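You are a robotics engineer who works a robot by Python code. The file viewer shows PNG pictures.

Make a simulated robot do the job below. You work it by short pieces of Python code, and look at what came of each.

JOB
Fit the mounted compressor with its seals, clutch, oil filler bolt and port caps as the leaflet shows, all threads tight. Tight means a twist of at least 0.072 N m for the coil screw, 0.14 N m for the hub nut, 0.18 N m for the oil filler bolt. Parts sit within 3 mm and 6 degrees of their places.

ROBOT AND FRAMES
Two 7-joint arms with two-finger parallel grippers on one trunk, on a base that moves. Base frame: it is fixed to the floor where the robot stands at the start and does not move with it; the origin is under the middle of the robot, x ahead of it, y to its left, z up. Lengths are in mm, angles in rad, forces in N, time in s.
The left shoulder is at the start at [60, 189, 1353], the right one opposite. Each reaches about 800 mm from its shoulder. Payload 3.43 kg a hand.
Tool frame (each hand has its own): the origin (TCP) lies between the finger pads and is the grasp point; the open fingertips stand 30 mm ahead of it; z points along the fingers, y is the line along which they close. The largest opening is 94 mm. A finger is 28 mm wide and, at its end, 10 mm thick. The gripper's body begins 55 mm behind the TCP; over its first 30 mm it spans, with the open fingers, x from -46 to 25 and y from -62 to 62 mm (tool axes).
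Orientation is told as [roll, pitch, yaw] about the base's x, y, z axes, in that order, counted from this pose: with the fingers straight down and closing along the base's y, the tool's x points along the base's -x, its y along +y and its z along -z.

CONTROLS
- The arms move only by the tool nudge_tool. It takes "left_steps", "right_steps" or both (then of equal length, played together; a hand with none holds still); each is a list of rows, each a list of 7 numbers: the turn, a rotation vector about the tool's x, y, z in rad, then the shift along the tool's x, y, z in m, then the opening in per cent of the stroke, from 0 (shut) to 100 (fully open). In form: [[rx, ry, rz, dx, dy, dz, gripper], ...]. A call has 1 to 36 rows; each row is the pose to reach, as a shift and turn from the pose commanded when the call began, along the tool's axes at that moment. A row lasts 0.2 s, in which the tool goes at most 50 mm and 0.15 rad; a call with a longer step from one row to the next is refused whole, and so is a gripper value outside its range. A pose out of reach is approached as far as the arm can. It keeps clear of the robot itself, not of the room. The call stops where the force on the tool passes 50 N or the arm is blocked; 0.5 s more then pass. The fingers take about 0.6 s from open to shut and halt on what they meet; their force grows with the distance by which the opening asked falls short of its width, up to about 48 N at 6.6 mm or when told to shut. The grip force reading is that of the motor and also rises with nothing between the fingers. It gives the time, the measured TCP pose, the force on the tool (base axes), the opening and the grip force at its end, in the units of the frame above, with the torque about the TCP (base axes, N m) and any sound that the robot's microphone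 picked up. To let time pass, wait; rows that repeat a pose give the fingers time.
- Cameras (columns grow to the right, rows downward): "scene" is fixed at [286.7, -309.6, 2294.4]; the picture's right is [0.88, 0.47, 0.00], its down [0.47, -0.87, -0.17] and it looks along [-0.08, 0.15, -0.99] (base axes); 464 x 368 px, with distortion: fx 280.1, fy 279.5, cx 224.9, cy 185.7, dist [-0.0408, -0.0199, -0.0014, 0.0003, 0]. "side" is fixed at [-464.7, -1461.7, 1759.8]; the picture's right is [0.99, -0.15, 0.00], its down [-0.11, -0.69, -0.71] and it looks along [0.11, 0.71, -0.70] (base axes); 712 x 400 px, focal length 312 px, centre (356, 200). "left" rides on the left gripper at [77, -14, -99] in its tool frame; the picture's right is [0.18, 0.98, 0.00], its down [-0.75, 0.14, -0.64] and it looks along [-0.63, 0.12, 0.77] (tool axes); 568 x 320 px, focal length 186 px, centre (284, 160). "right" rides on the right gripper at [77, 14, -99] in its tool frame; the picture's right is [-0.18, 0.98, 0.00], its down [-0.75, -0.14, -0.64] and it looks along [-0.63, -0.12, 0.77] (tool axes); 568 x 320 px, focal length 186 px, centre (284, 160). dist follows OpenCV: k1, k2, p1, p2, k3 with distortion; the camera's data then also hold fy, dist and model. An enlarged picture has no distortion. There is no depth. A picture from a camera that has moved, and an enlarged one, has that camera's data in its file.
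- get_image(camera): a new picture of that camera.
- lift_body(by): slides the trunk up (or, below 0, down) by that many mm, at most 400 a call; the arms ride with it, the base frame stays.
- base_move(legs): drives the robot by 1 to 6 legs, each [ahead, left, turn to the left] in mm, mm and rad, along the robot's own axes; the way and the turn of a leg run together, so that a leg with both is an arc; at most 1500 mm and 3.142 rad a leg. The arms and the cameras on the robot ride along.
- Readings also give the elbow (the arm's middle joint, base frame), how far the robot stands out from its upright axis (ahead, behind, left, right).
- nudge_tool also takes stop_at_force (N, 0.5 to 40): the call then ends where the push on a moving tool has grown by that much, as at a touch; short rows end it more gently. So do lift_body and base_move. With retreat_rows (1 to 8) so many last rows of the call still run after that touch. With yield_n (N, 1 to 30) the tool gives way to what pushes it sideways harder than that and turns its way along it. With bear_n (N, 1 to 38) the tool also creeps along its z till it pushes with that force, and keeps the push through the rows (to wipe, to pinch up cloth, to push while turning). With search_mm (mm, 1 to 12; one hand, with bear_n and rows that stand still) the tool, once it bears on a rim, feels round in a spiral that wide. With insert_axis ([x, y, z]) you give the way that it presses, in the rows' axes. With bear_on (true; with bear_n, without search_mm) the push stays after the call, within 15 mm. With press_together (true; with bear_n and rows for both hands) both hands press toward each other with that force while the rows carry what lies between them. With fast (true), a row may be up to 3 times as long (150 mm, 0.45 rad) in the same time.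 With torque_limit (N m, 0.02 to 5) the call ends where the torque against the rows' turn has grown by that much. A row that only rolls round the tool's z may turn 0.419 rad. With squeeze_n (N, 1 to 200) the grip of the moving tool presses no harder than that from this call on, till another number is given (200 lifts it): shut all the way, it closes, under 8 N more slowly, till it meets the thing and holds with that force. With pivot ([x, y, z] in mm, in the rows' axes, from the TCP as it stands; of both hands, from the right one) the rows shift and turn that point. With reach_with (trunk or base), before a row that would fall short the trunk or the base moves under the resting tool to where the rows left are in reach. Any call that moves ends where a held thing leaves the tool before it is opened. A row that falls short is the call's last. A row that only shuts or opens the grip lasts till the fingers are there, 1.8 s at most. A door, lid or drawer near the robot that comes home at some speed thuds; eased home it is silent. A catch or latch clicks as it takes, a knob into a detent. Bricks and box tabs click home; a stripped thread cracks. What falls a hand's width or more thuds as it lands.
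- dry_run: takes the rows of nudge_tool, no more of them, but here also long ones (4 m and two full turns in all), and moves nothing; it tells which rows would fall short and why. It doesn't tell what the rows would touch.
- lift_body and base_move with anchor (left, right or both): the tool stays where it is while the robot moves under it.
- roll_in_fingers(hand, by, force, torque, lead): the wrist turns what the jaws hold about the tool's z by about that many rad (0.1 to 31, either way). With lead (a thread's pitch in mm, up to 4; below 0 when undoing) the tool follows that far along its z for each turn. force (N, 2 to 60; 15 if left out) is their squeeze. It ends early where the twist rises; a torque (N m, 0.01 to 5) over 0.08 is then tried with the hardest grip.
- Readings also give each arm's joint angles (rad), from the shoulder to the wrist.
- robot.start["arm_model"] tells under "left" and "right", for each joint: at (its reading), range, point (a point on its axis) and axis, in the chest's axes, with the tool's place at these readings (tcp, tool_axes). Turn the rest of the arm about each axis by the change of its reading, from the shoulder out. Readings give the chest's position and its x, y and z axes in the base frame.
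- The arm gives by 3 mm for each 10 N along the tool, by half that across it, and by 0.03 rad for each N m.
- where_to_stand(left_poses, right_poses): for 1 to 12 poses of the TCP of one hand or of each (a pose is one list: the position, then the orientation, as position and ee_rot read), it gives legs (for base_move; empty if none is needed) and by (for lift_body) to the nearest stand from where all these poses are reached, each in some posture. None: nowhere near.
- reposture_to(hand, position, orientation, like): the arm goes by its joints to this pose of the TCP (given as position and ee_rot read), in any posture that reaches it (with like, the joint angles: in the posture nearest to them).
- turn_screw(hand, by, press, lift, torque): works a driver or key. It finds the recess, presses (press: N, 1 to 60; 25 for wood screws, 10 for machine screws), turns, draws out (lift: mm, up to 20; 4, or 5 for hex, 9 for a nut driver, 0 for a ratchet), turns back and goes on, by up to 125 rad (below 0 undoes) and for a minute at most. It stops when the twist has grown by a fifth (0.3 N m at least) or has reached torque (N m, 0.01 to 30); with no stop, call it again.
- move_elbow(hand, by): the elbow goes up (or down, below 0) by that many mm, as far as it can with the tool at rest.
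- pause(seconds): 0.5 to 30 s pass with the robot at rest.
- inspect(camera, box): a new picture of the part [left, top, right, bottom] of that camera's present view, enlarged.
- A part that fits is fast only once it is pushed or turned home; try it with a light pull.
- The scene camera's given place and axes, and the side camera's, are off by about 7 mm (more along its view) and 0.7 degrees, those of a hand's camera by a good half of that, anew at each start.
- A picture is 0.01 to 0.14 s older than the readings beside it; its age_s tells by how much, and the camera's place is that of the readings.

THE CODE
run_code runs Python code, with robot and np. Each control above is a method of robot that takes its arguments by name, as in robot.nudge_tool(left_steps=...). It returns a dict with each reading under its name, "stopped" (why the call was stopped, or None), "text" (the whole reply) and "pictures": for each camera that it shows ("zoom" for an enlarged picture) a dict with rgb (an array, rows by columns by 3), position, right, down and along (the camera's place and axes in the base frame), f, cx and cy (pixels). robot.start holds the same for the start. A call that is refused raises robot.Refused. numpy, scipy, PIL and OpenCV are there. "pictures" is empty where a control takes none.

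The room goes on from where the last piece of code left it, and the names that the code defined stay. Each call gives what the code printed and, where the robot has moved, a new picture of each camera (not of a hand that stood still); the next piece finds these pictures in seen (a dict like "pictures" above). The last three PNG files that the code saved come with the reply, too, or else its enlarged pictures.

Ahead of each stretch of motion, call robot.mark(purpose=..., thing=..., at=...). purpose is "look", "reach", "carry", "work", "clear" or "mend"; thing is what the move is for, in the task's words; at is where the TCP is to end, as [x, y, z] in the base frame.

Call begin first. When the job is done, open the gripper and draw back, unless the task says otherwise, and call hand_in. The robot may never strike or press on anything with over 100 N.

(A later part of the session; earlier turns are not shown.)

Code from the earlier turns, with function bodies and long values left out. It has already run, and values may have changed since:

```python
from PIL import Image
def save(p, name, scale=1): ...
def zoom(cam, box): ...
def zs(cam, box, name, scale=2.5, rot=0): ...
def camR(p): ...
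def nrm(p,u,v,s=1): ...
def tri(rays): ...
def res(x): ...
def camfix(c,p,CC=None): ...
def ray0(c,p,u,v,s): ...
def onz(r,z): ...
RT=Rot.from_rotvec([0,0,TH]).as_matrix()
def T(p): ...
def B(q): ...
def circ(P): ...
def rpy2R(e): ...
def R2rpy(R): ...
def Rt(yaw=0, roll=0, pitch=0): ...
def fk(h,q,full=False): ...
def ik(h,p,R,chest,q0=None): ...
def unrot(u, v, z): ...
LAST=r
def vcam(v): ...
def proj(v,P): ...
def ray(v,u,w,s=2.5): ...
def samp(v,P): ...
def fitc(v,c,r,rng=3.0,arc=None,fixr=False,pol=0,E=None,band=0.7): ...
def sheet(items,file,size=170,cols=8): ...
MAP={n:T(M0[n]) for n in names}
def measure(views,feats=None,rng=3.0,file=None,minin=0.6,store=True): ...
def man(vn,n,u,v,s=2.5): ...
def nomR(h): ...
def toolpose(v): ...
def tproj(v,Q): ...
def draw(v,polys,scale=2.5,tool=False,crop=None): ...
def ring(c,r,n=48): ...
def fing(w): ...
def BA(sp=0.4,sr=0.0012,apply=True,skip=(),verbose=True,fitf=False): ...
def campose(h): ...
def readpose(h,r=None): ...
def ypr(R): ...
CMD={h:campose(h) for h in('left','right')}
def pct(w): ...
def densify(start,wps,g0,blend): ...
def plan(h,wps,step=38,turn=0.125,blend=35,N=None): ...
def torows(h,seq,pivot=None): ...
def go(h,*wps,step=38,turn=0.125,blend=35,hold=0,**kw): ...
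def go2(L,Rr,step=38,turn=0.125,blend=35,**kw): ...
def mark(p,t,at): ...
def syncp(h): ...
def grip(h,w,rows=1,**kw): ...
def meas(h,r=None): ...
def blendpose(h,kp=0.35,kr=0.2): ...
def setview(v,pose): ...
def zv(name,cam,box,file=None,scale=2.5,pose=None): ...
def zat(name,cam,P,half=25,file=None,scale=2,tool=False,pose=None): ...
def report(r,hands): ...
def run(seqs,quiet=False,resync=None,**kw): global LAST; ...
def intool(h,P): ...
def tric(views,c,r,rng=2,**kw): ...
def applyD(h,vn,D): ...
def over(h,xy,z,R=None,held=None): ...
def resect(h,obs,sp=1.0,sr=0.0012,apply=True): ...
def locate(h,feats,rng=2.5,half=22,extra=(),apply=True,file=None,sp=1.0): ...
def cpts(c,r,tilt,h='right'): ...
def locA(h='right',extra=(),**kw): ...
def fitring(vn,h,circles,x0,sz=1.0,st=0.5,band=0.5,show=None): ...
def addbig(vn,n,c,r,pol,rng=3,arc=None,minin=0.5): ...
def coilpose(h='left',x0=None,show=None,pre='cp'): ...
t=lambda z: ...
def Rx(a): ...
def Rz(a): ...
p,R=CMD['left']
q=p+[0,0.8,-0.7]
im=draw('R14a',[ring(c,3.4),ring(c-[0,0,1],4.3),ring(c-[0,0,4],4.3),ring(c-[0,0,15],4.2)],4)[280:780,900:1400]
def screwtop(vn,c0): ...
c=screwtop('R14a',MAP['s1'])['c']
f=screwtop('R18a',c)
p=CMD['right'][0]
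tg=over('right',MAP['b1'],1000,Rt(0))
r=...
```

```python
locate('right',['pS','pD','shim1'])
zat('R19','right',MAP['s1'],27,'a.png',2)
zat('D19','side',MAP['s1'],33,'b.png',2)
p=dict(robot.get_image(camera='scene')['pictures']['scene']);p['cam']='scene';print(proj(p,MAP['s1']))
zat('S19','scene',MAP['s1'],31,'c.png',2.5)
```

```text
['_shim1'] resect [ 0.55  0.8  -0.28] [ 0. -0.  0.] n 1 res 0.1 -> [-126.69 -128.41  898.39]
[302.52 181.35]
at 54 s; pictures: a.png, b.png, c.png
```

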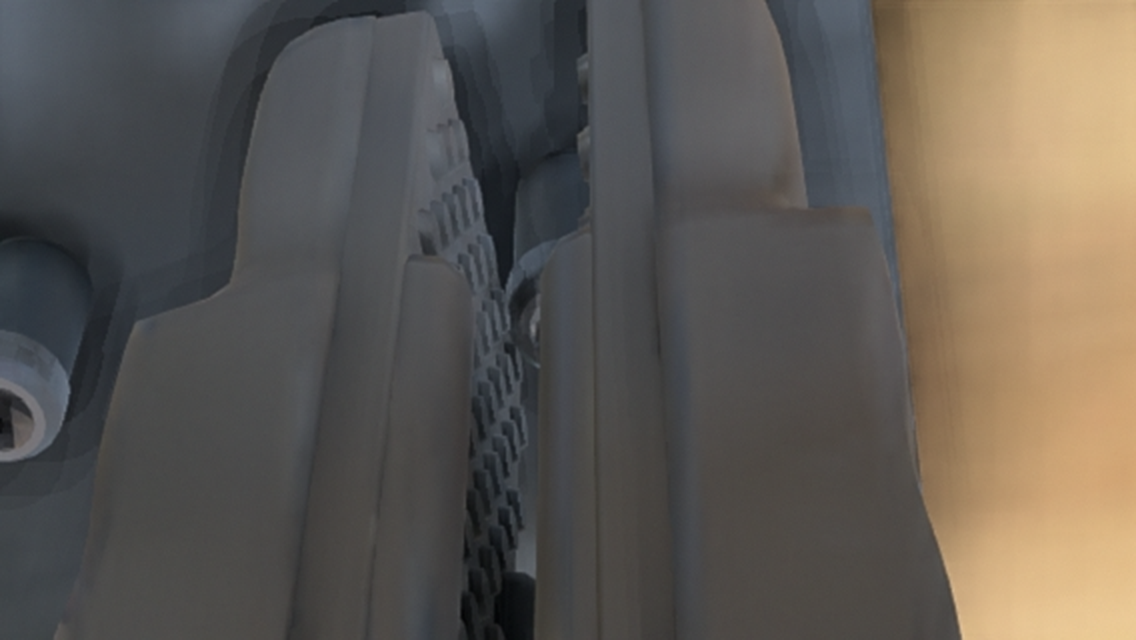

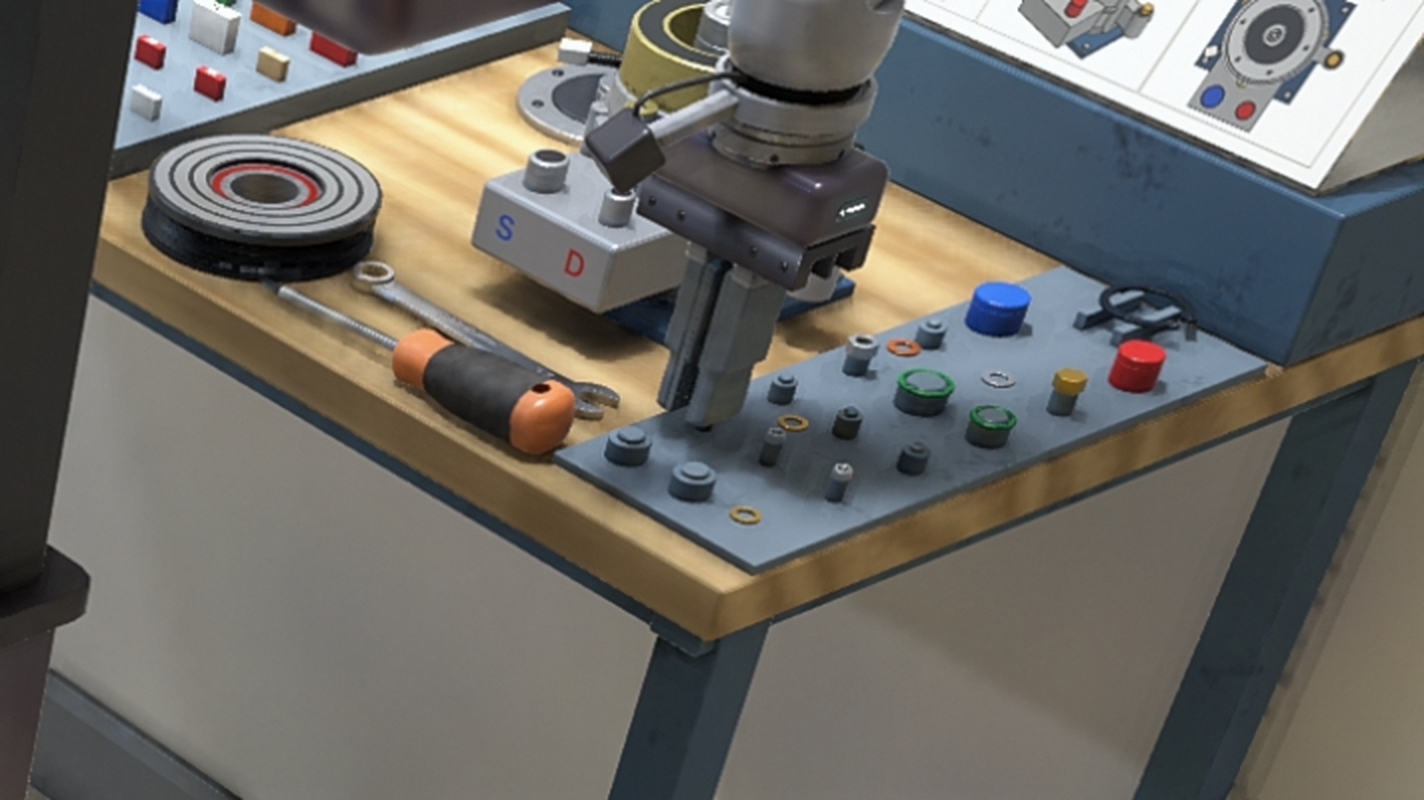

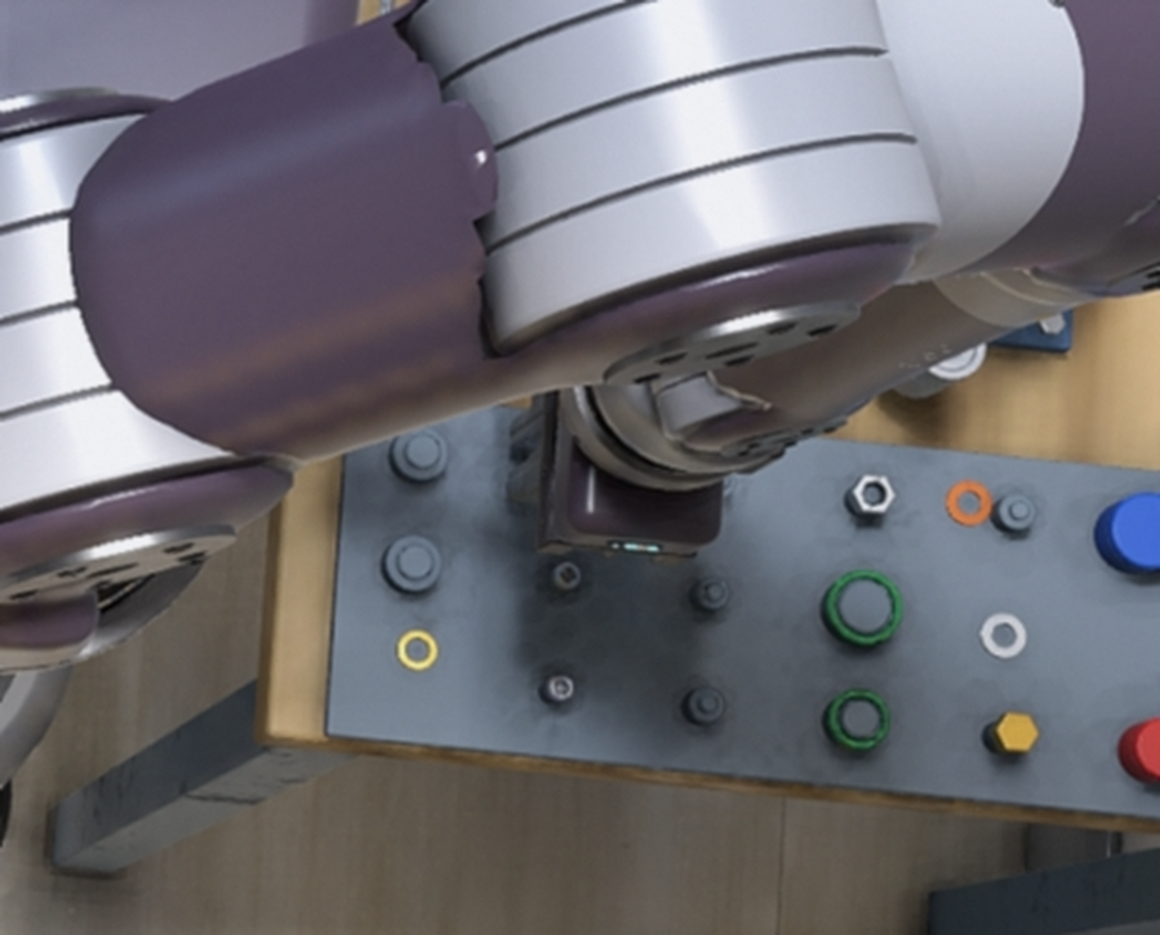

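```python
p=CMD['right'][0]
r=go('right',(p+[0,0,13],),step=4,stop_at_force=22)
zat('R19','right',[-8,0,36],27,'a.png',2,tool=True)
```

```text
right at [-126.82 -130.32  909.64] [ 0.02  0.04 -0.03] | -cmd [-0.13 -1.91 -1.74] | F [-0.21 -0.24  0.5 ] Tq [0.017, 0.015, -0.01] w 8.1 g 26.9
at 55 s; pictures: scene, right, side, a.png
```

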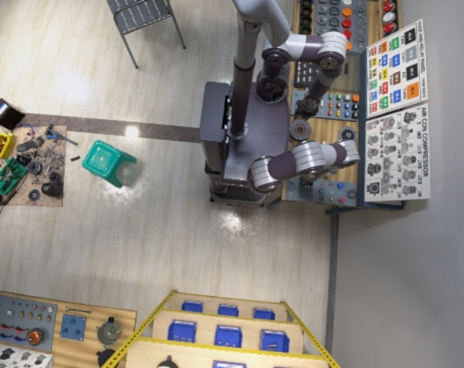

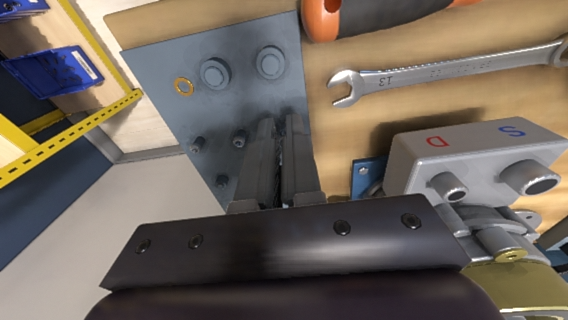

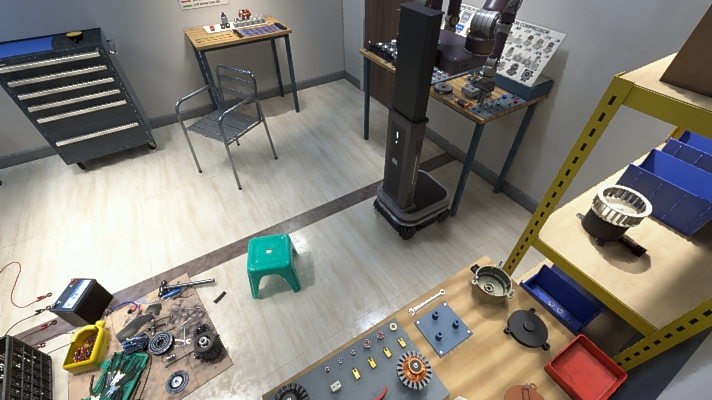

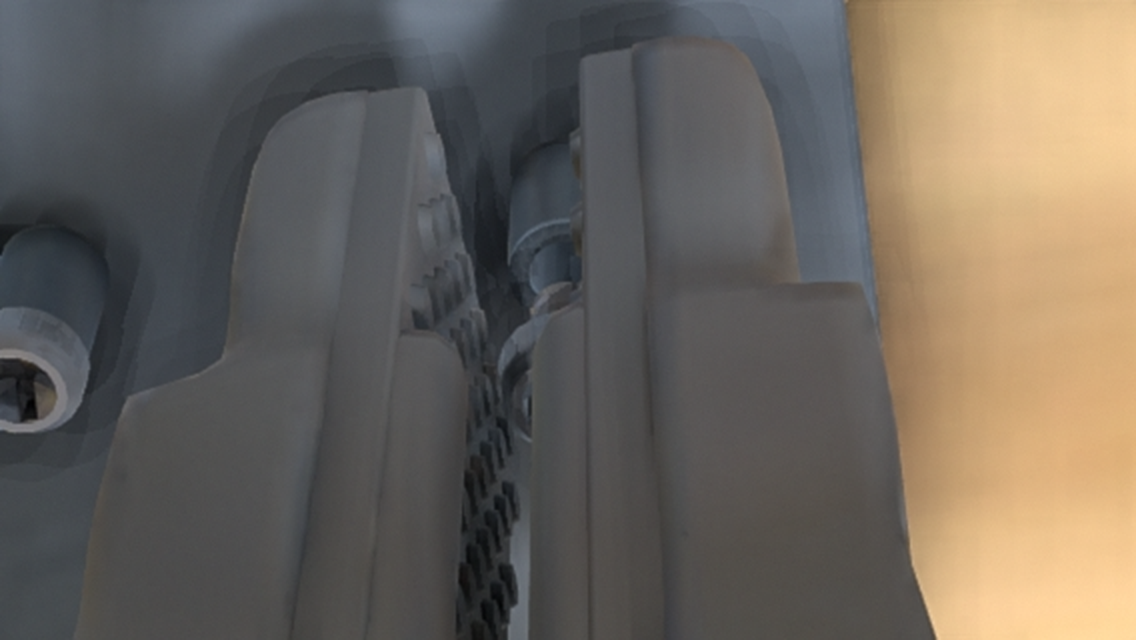

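```python
im=draw('R19',[ring([-8.1,0,27.4],4.4),ring([-8.1,0,30.4],4.4),ring([-8.1,0,36.4],2.5),ring([-8.1,0,38.4],2.5)],4,tool=True)[400:950,900:1350];Image.fromarray(im).save('c.png')
p=CMD['right'][0]
tg=over('right',MAP['b1'],994,Rt(0))
r=go('right',([p[0],p[1],1000],),([-90,-40,1022],),(tg+[0,0,28],),(tg,),blend=25)
blendpose('right',0.4)
locate('right',['pS','pD','shim2','shim1','oil'])
zat('R20','right',[-8,0,38],27,'a.png',2,tool=True)
zat('D20','side',[-57,0,965],33,'b.png',2)
```

```text
right at [-65.33  -0.34 994.06] [-0.15  0.16 -0.04] | -cmd [-0.15 -1.09  0.06] | F [-0.52 -0.21  0.  ] Tq [0.022, 0.001, 0.02] w 8.1 g 26.1
['_pS', '_pD', '_shim2', '_shim1', '_oil'] resect [ 0.12 -0.2  -0.14] [-0.04  0.09 -0.01] n 5 res 1.0 -> [-65.11   0.11 993.89]
at 58 s; pictures: scene, right, side, c.png, a.png, b.png
```

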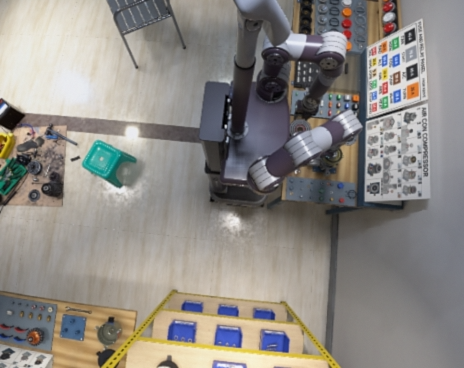

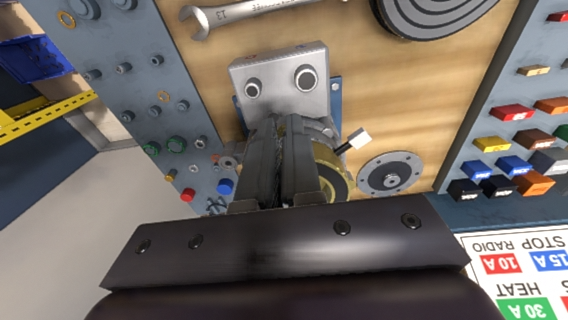

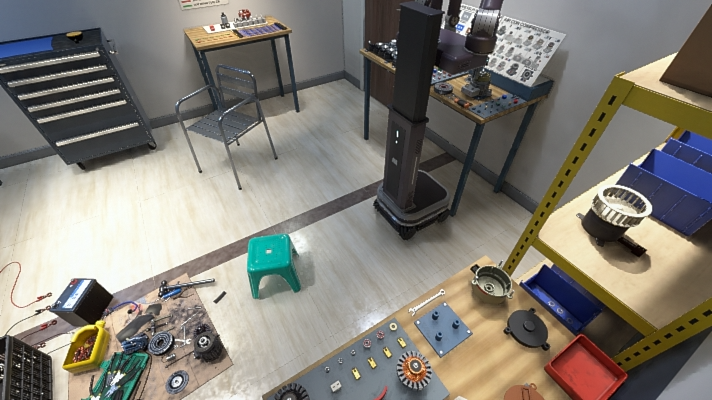

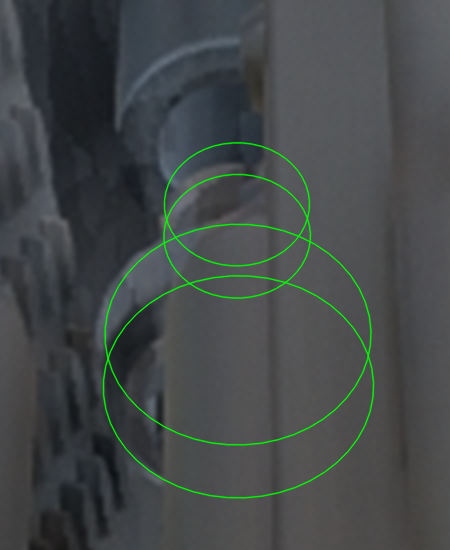

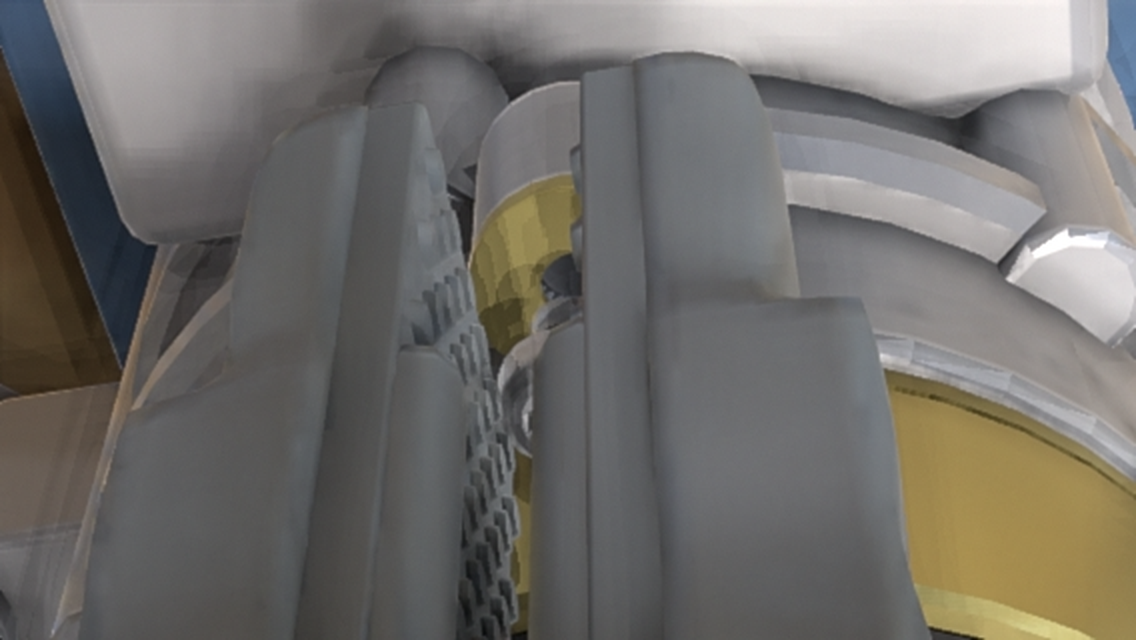

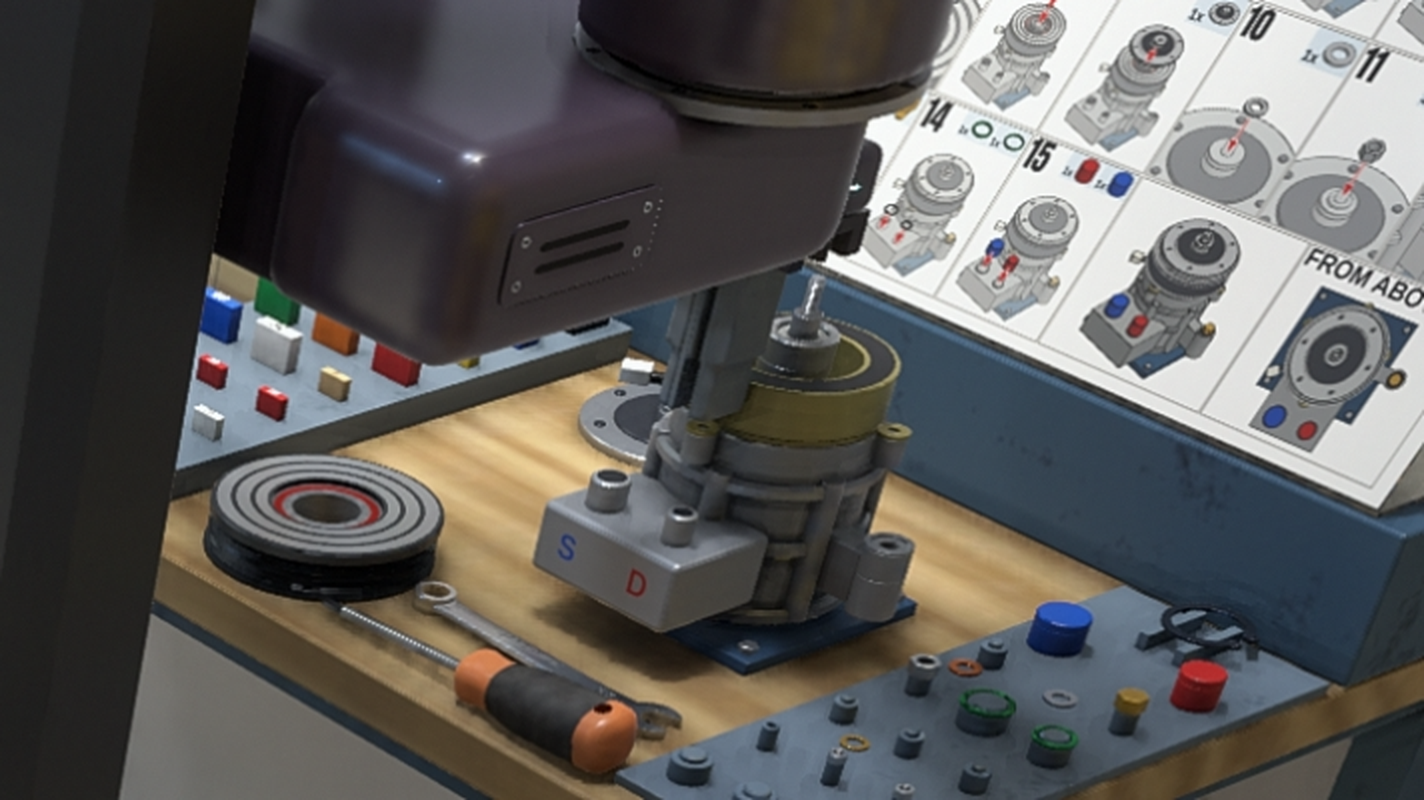

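```python
HELD=np.array([-7.9,-0.1,26.8])
t=lambda z:over('right',MAP['b1'],z,Rt(0))
r=go('right',(t(992),Rt(0)),(t(980),),step=1.8,blend=0.3,stop_at_force=3.5)
locate('right',['pS','pD','shim2','shim1','oil'])
zat('R21','right',[-8,0,38],27,'a.png',2,tool=True)
```

```text
right at [-65.34   1.14 985.45] [-0.1   0.12 -0.15] | -cmd [-0.37  0.29  5.45] | F [-0.39 -1.68 -1.1 ] Tq [-0.009, 0.004, 0.04] w 8.1 g 26.3
NOTE stopped in row 7 (right hand): the force on the tool changed by as much as was asked; the commanded pose now lies on the row's line, as far along as the tool got ["stopped in row 7 (right hand): the force on the tool changed by as much as was asked; the commanded pose now lies on the row's line, as far along as the tool got"]
['_pS', '_pD', '_shim2', '_shim1', '_oil'] resect [ 0.82 -0.24 -0.17] [-0.02  0.    0.06] n 5 res 1.4 -> [-64.52   0.91 985.28]
at 60 s; pictures: scene, right, side, a.png
```

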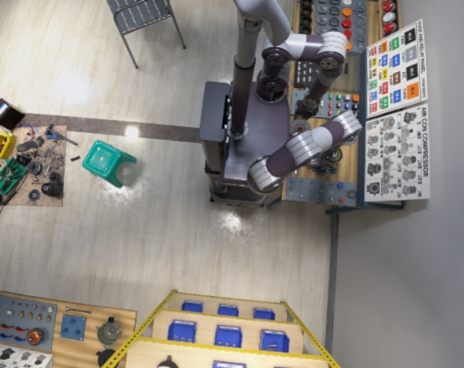

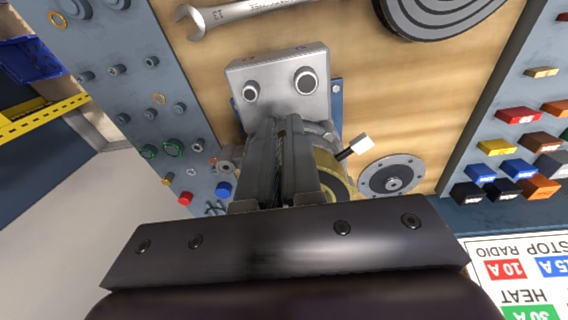

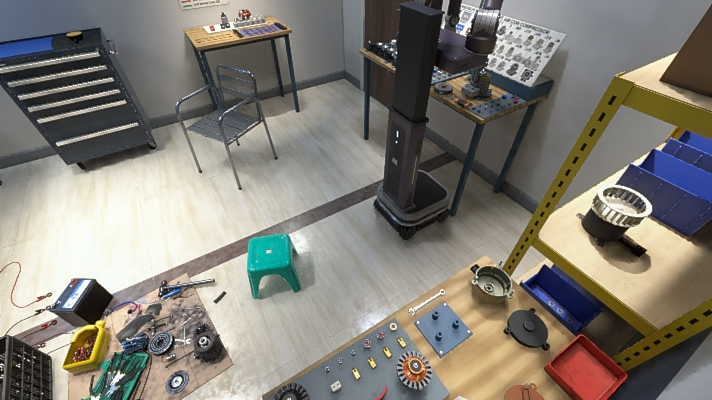

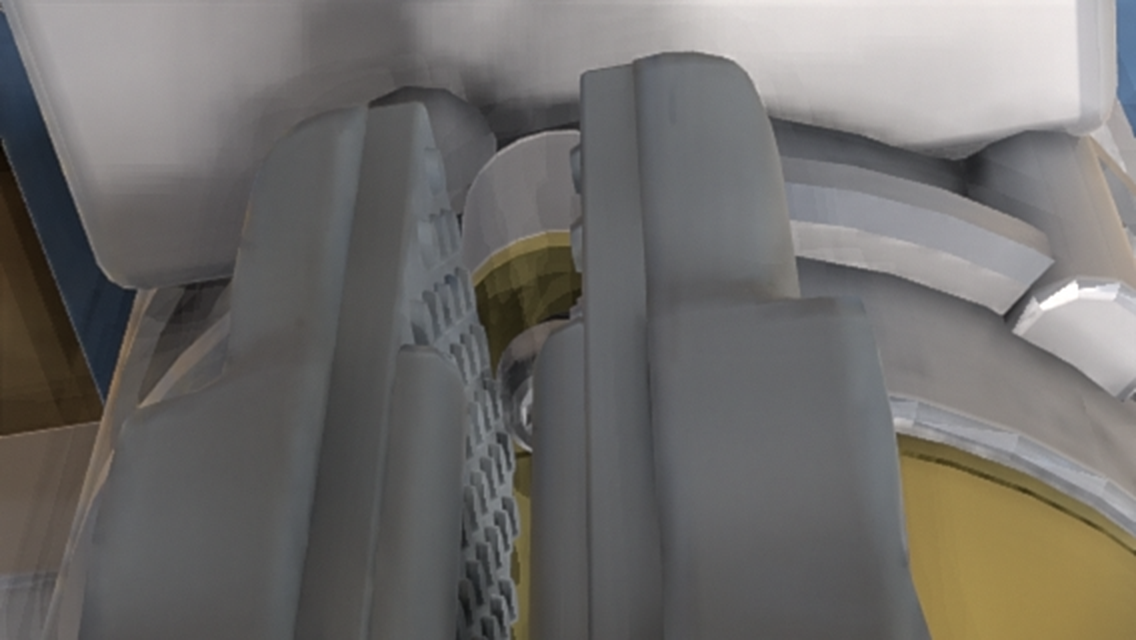

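```python
def meanF(r,h='right'): return RT.T@np.array(r[h+'_mean force'])
p,R=CMD['right'];p=p+[0,-0.2,0]
mark('work','coil screw',p)
r=run({'right':[(p+[0,0,-1.5],R,0.)]*4});print(meanF(r))
r=run({'right':[(p+[0,0,0.9],R,0.)]*4});print(meanF(r))
```

```text
right at [-64.68   1.18 985.59] [ 0.02  0.05 -0.01] | -cmd [-0.16  0.47  1.81] | F [-0.51  0.33  2.  ] Tq [0.032, -0.003, -0.01] w 8.1 g 26.7
[-0.56  0.81  2.71]
right at [-64.32   0.25 986.88] [ 0.02 -0.31 -0.03] | -cmd [ 0.21 -0.46  0.7 ] | F [-0.28  0.88 -1.2 ] Tq [0.052, 0.021, 0.02] w 8.1 g 26.8
[-0.41  1.55 -2.73]
at 61 s; pictures: scene, side
```

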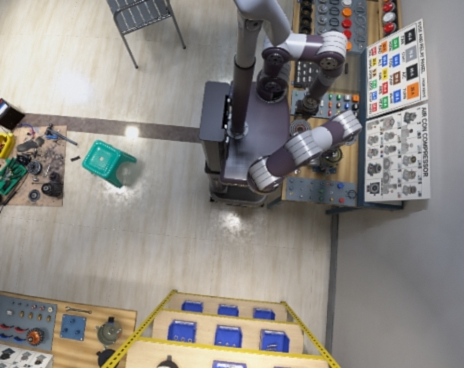

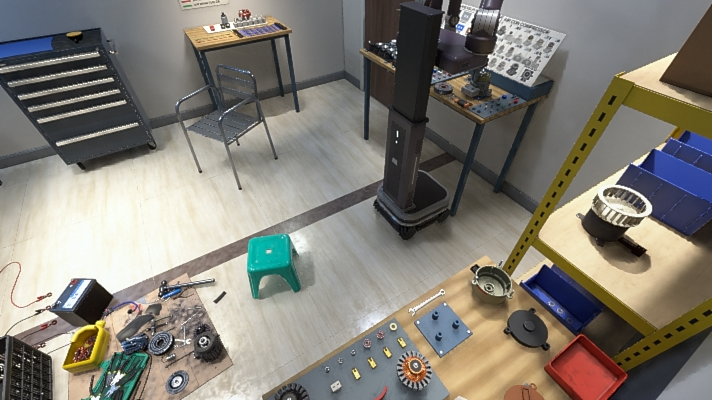

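```python
mark('clear','coil screw',CMD['right'][0])
r=run({'right':[(p+[0,0.15,0.2],R,pct(16))]*2})
locate('right',['pS','pD','shim2','shim1','oil'])
zat('R22','right',[-8,0,34],27,'a.png',2,tool=True)
for z in(958,959,960):
    f=screwtop('R22',[*MAP['b1'][:2],z]);print(f['c'],f['r'],f['inl'])
```

```text
right at [-65.64  -0.03 985.42] [ 0.   -0.27 -0.03] | -cmd [-1.12 -0.88 -0.06] | F [ 0.13  0.05 -0.3 ] Tq [0.017, 0.015, 0.01] w 15.9 g 0.0
['_pS', '_pD', '_shim2', '_shim1', '_oil'] resect [-0.16 -0.51 -0.35] [ 0.05 -0.24  0.03] n 5 res 1.3 -> [-64.68   0.35 985.14]
[-56.8    0.55 958.  ] 2.719535547976253 0.5333333333333333
[-57.38   0.88 959.  ] 2.6111761031831198 0.4166666666666667
[-58.17  -0.21 960.  ] 2.6988148329330004 0.4083333333333333
at 62 s; pictures: scene, right, side, a.png
```

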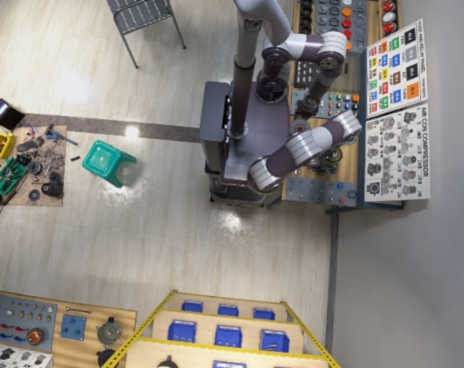

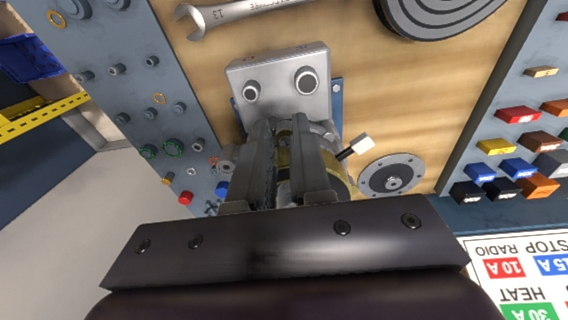

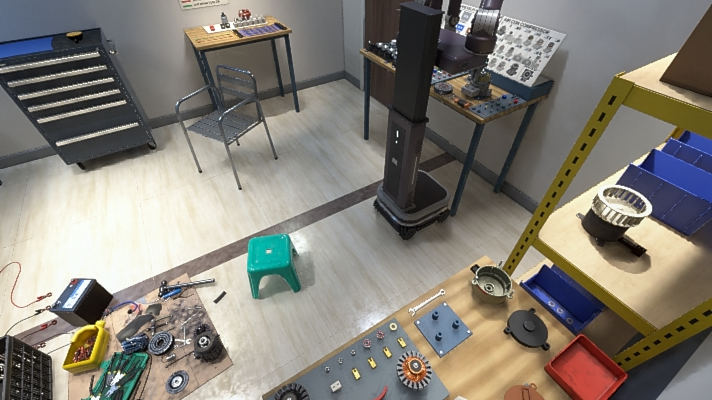

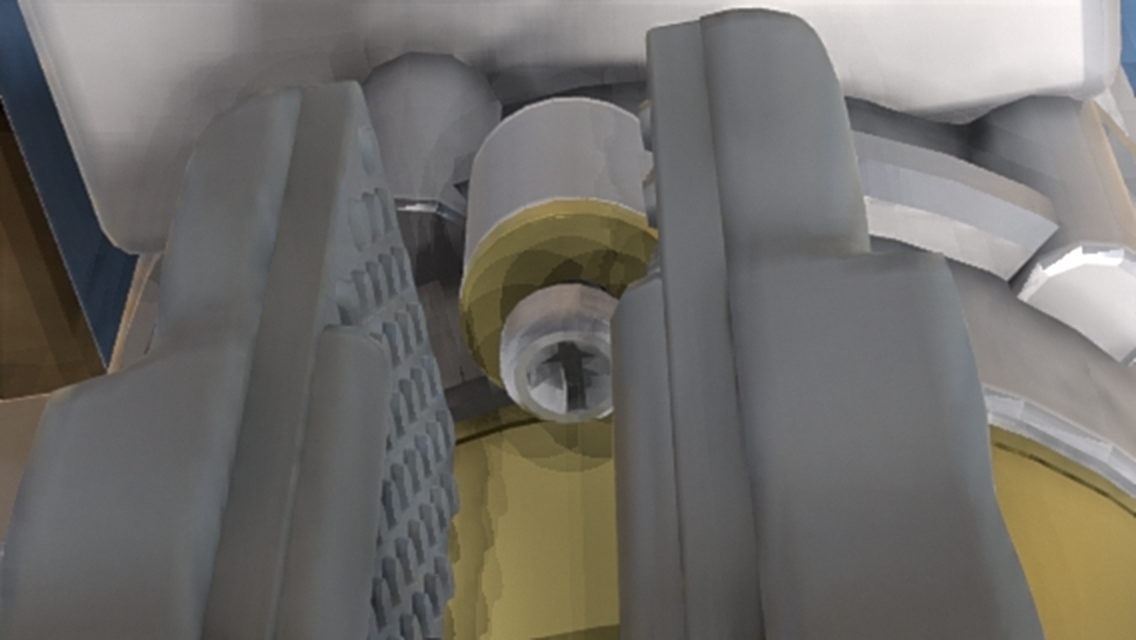

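```python
def approach_screw(n,yaw,via):
    c=MAP[n];Rp=Rt(yaw);H=np.array([-8.2,0,0]);t=lambda z:over('right',c,z,Rp,H)
    mark('reach','coil screw',t(897))
    go('right',*via,(t(985),Rp,pct(16)),(t(905),),blend=30)
    blendpose('right',0.4)
    locate('right',['pS','pD','shim2','shim1','cu','wash'])
    zat('sc','right',c,27,'a.png',1.5);f=screwtop('sc',[c[0],c[1],870.1]);print(f['c'],f['r'],f['inl']);return f['c']
def take_screw(c):
    global HELD
    tg=over('right',c,897.0,None,np.array([-8.2,0,0]))
    go('right',(tg,),step=6,quiet=True)
    zat('sc','right',c,27);f=screwtop('sc',c);HELD=intool('right',f['c']);print('held',HELD,f['inl']);HELD[1]=-0.1
    grip('right',0,squeeze_n=20)
    mark('carry','coil screw',tg+[0,0,13])
    r=go('right',(tg+[0,0,13],),step=4,stop_at_force=22)
    zat('sc2','right',[-8,0,36],27,tool=True)
    im=draw('sc2',[ring(HELD+[0,0,1],4.4),ring(HELD+[0,0,4],4.4),ring(HELD+[0,0,10.5],2.5)],4,tool=True)[400:950,900:1350];Image.fromarray(im).save('c.png')
    return r
p=CMD['right'][0]
c=approach_screw('s2',45,[([p[0]-1,p[1],1020],),([-100,-90,1025],Rt(25))])
```

```text
right at [-123.47 -175.12  904.49] [ 0.08 -0.1  44.96] | -cmd [ 0.3  -0.46 -0.51] | F [-0.05  0.13 -0.8 ] Tq [-0.016, 0.039, 0.0] w 15.9 g 0.0
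['_shim2', '_shim1'] resect [ 0.04  0.98 -0.68] [-0.    0.01 -0.06] n 2 res 0.8 -> [-123.6  -173.86  904.12]
[-117.69 -168.73  870.1 ] 2.8471735817828727 0.9833333333333333
at 66 s; pictures: scene, right, side, a.png
```

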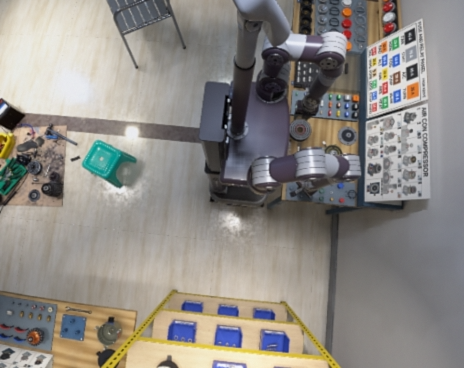

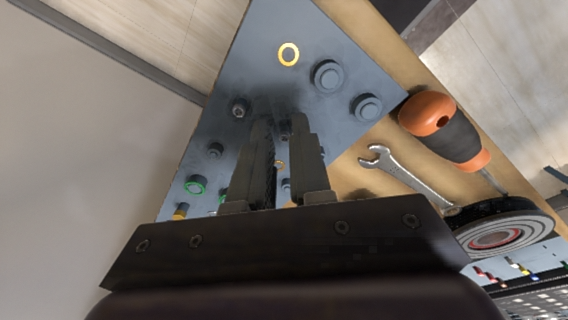

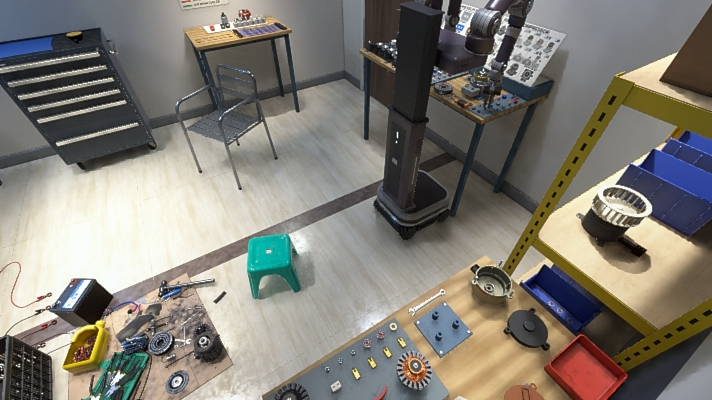

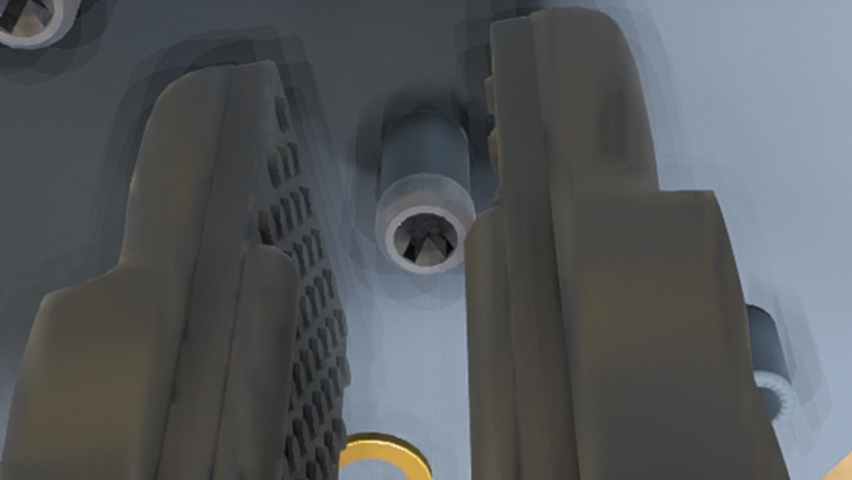

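```python
r=take_screw(c)
if not r['stopped'] and LAST['right_grip_width']>6:
    p=CMD['right'][0];Rp=Rt(110);t=lambda z:over('right',MAP['b3'],z,Rp)
    mark('carry','coil screw',t(985.5))
    r=go('right',([p[0],p[1],985],Rt(55)),([-20,-100,1022],Rt(95)),(t(1022),Rp),(t(994),),blend=25)
    blendpose('right',0.4)
    locate('right',['pS','pD','shim2','oil','cu','wash','hub'],file='b.png')
    zat('R23','right',[-8,0,38],27,'a.png',1.5,tool=True)
    f=fitc('R23',[*MAP['b3'][:2],951.2],7.85,1.5,arc=[215,290],fixr=True);print(f['c'],f['inl'],MAP['b3'])
```

```text
held [-7.53 -0.18 26.9 ] 1.0
right at [-124.79 -174.65  897.64] [ 0.06 -0.16 44.97] | -cmd [-1.29 -0.13  0.64] | F [-0.18  0.08  0.1 ] Tq [0.013, 0.005, 0.0] w 7.9 g 31.1
right at [-123.12 -174.89  910.59] [ 0.   -0.19 45.  ] | -cmd [ 0.38 -0.36  0.59] | F [0.56 0.3  0.7 ] Tq [0.004, 0.009, -0.01] w 7.9 g 31.0
right at [ 20.54 -60.7  995.19] [ -0.22   0.16 110.09] | -cmd [-0.58 -0.98  1.19] | F [ 0.97 -0.52  0.2 ] Tq [0.001, -0.022, -0.03] w 7.9 g 31.5
['_pS', '_pD', '_shim2', '_oil', '_cu', '_hub'] resect [-0.72  0.13  0.56] [ 0.16 -0.2   0.1 ] n 6 res 2.5 -> [ 20.17 -59.98 995.04]
[ 19.03 -53.58 951.2 ] 0.56 [ 18.64 -52.61 948.67]
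at 72 s; pictures: scene, right, side, c.png, b.png, a.png
```

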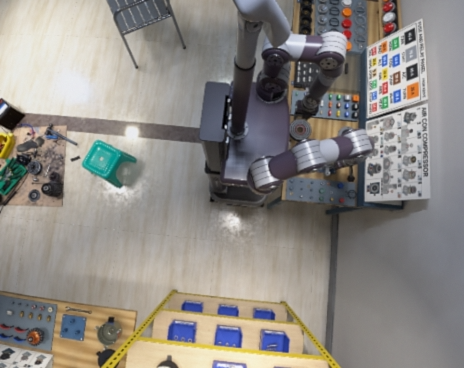

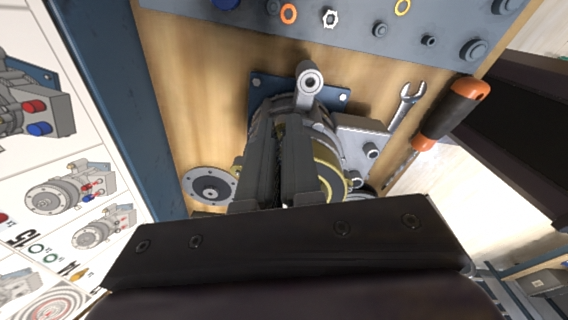

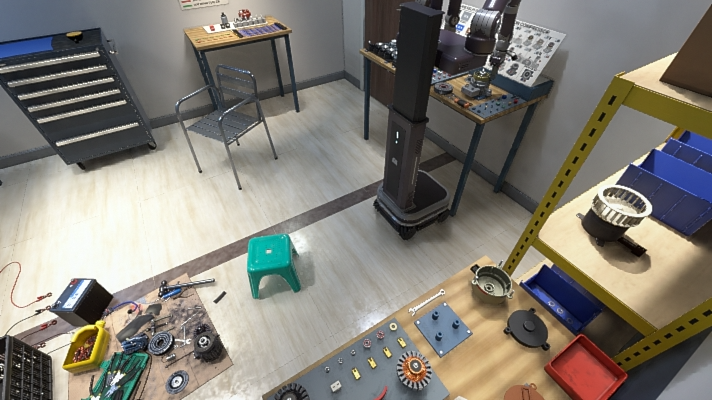

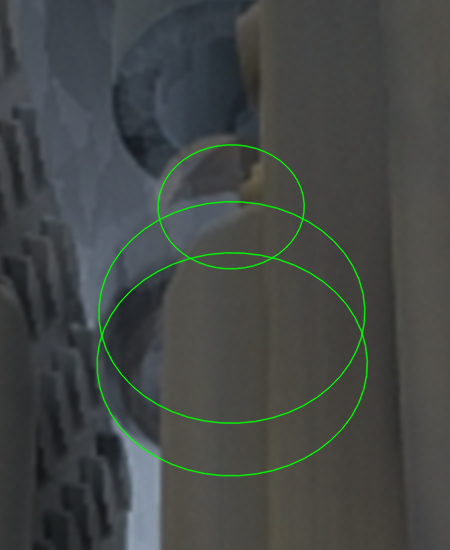

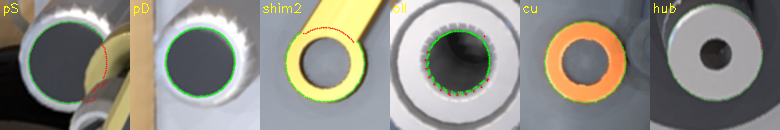

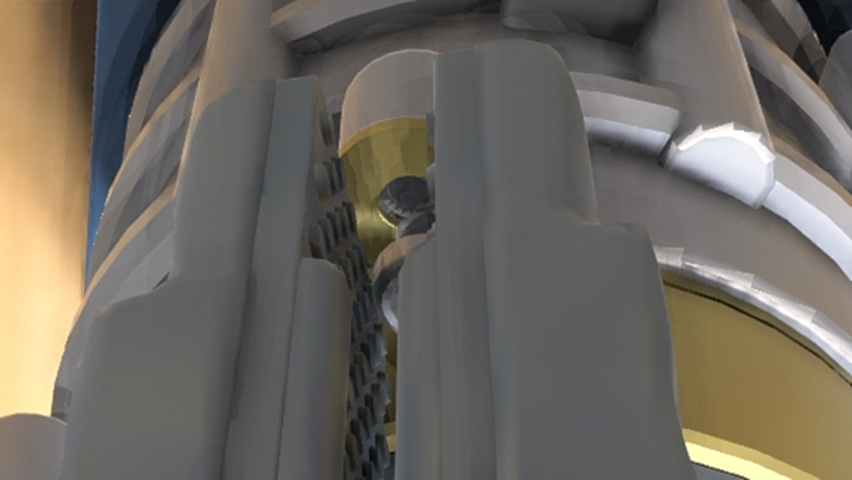

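```python
f=fitc('R23',[*MAP['b3'][:2],951.2],2.95,1.2,arc=[250,420],fixr=True);print(f['c'],f['inl'])
def set_screw(xy,Rp):
    t=lambda z:over('right',xy,z,Rp)
    r=go('right',(t(992.3),Rp),(t(981),),step=1.8,blend=0.3,stop_at_force=3.5)
    locate('right',['pS','pD','oil','cu','hub'])
    p,R=CMD['right']
    if p[2]<986.6:
        r=run({'right':[(p+[0,0,-1.5],R,0.)]*3},quiet=True);print(meanF(r))
        mark('clear','coil screw',p)
        r=run({'right':[(p,R,pct(16))]*2})
    zat('sc','right',[-8,0,34],27,'a.png',1.5,tool=True)
set_screw(MAP['b3'],Rt(110))
```

```text
[ 19.14 -52.45 951.2 ] 0.875
right at [ 21.16 -59.35 986.18] [  0.32   0.02 110.03] | -cmd [0.04 0.37 5.18] | F [-0.66 -0.26 -0.1 ] Tq [-0.049, 0.064, -0.03] w 7.9 g 31.4
NOTE stopped in row 8 (right hand): the force on the tool changed by as much as was asked; the commanded pose now lies on the row's line, as far along as the tool got ["stopped in row 8 (right hand): the force on the tool changed by as much as was asked; the commanded pose now lies on the row's line, as far along as the tool got"]
['_pS', '_pD', '_oil', '_cu', '_hub'] resect [-0.07  0.11 -0.18] [ 0.12 -0.08  0.04] n 5 res 3.0 -> [ 21.1  -59.24 986.  ]
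[-2.43 -1.48  5.02]
right at [ 21.81 -60.43 986.86] [  0.01   0.09 110.03] | -cmd [ 0.71 -1.19  0.86] | F [0.38 0.38 0.5 ] Tq [-0.008, -0.018, 0.03] w 16.1 g 0.1
at 75 s; pictures: scene, right, side, a.png
```

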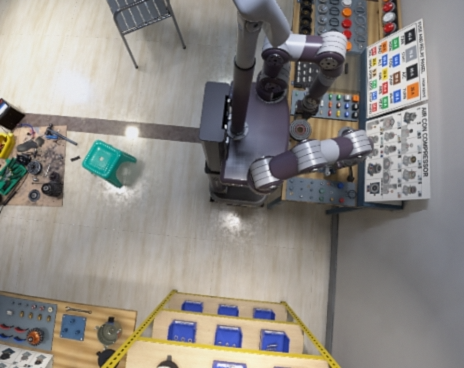

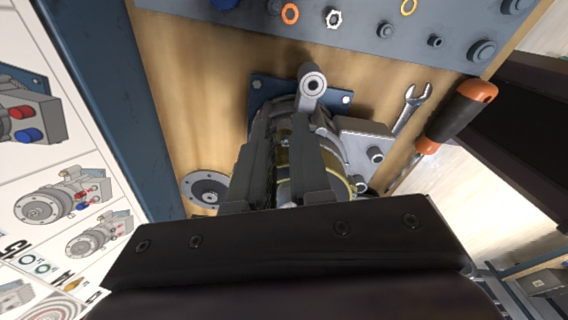

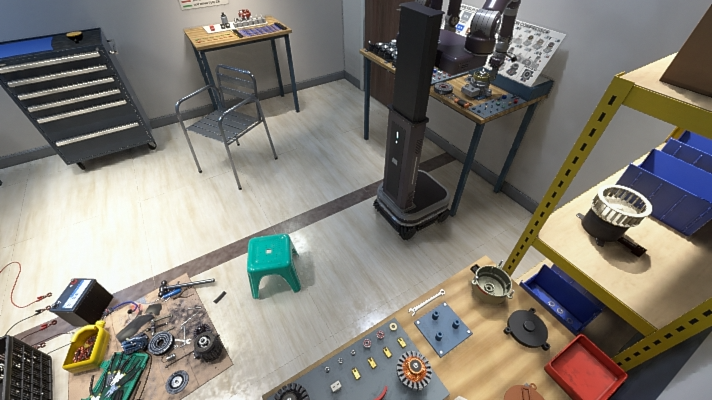

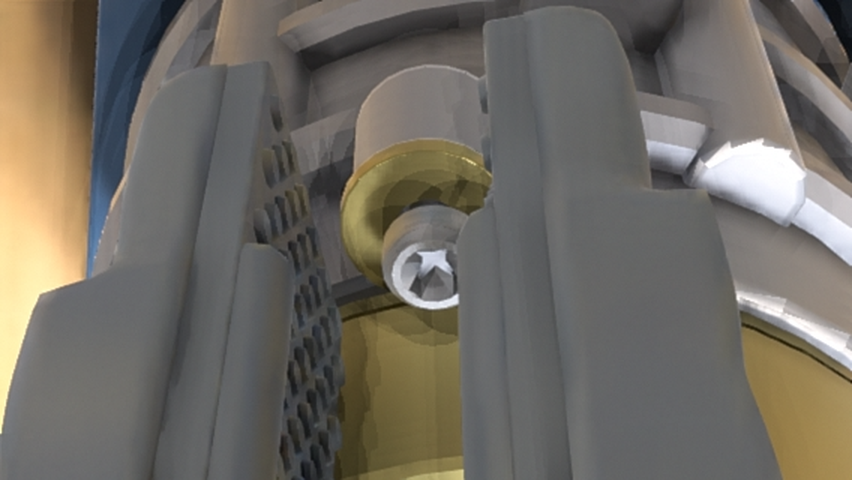

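```python
p=CMD['right'][0]
c=approach_screw('s3',0,[([p[0]+.3,p[1]-1,1020],),([-50,-140,1025],Rt(50))])
if np.linalg.norm(c[:2]-MAP['s3'][:2])<1.5:
  r=take_screw(c)
  if not r['stopped'] and LAST['right_grip_width']>6:
    p=CMD['right'][0];Rp=Rt(-110);t=lambda z:over('right',MAP['b2'],z,Rp)
    mark('carry','coil screw',t(985.5))
    r=go('right',([p[0],p[1],990],Rt(-8)),([-70,-40,1062],Rt(-55)),(t(1055)+[-8,0,0],Rt(-105)),(t(1025),Rp),(t(994),),blend=25)
    blendpose('right',0.4)
    locate('right',['pS','pD','hub'],file='b.png')
    zat('R24','right',[-8,0,38],27,'a.png',1.5,tool=True)
    f=fitc('R24',[*MAP['b2'][:2],951.2],2.95,1.5,arc=[30,200],fixr=True);print(f['c'],f['inl'],MAP['b2'])
```

```text
right at [-125.83 -210.91  904.63] [0.08 0.05 0.32] | -cmd [ 0.22 -2.37 -0.37] | F [ 1.26  0.66 -0.8 ] Tq [0.025, 0.033, -0.02] w 16.1 g 0.0
['_shim2', '_shim1'] resect [-0.1   0.46 -1.16] [-0.01  0.01  0.12] n 2 res 0.8 -> [-126.07 -209.03  903.69]
[-117.9  -208.94  870.1 ] 2.844122675479636 0.9416666666666667
held [-7.29 -0.26 26.9 ] 1.0
right at [-125.49 -209.83  898.  ] [ 0.11 -0.3  -0.13] | -cmd [ 0.61 -0.86  1.  ] | F [-0.3   0.56  2.3 ] Tq [0.026, 0.011, 0.01] w 7.5 g 31.7
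right at [-125.98 -208.79  910.25] [ 0.13 -0.31 -0.09] | -cmd [0.12 0.18 0.25] | F [-0.16 -0.37 -0.8 ] Tq [-0.026, -0.011, 0.0] w 7.4 g 31.2
right at [ 23.05  59.84 996.15] [   0.21    0.02 -110.03] | -cmd [ 1.56 -0.73  2.15] | F [-0.45 -0.03 -0.5 ] Tq [0.004, 0.009, -0.01] w 7.4 g 31.2
['_pS'] resect [ 0.37 -0.17 -0.22] [-0. -0.  0.] n 1 res 0.1 -> [ 22.48  60.11 994.64]
[ 18.9   54.45 951.2 ] 0.8571428571428571 [ 18.9   53.75 948.84]
at 89 s; pictures: scene, right, side, c.png, b.png, a.png
```

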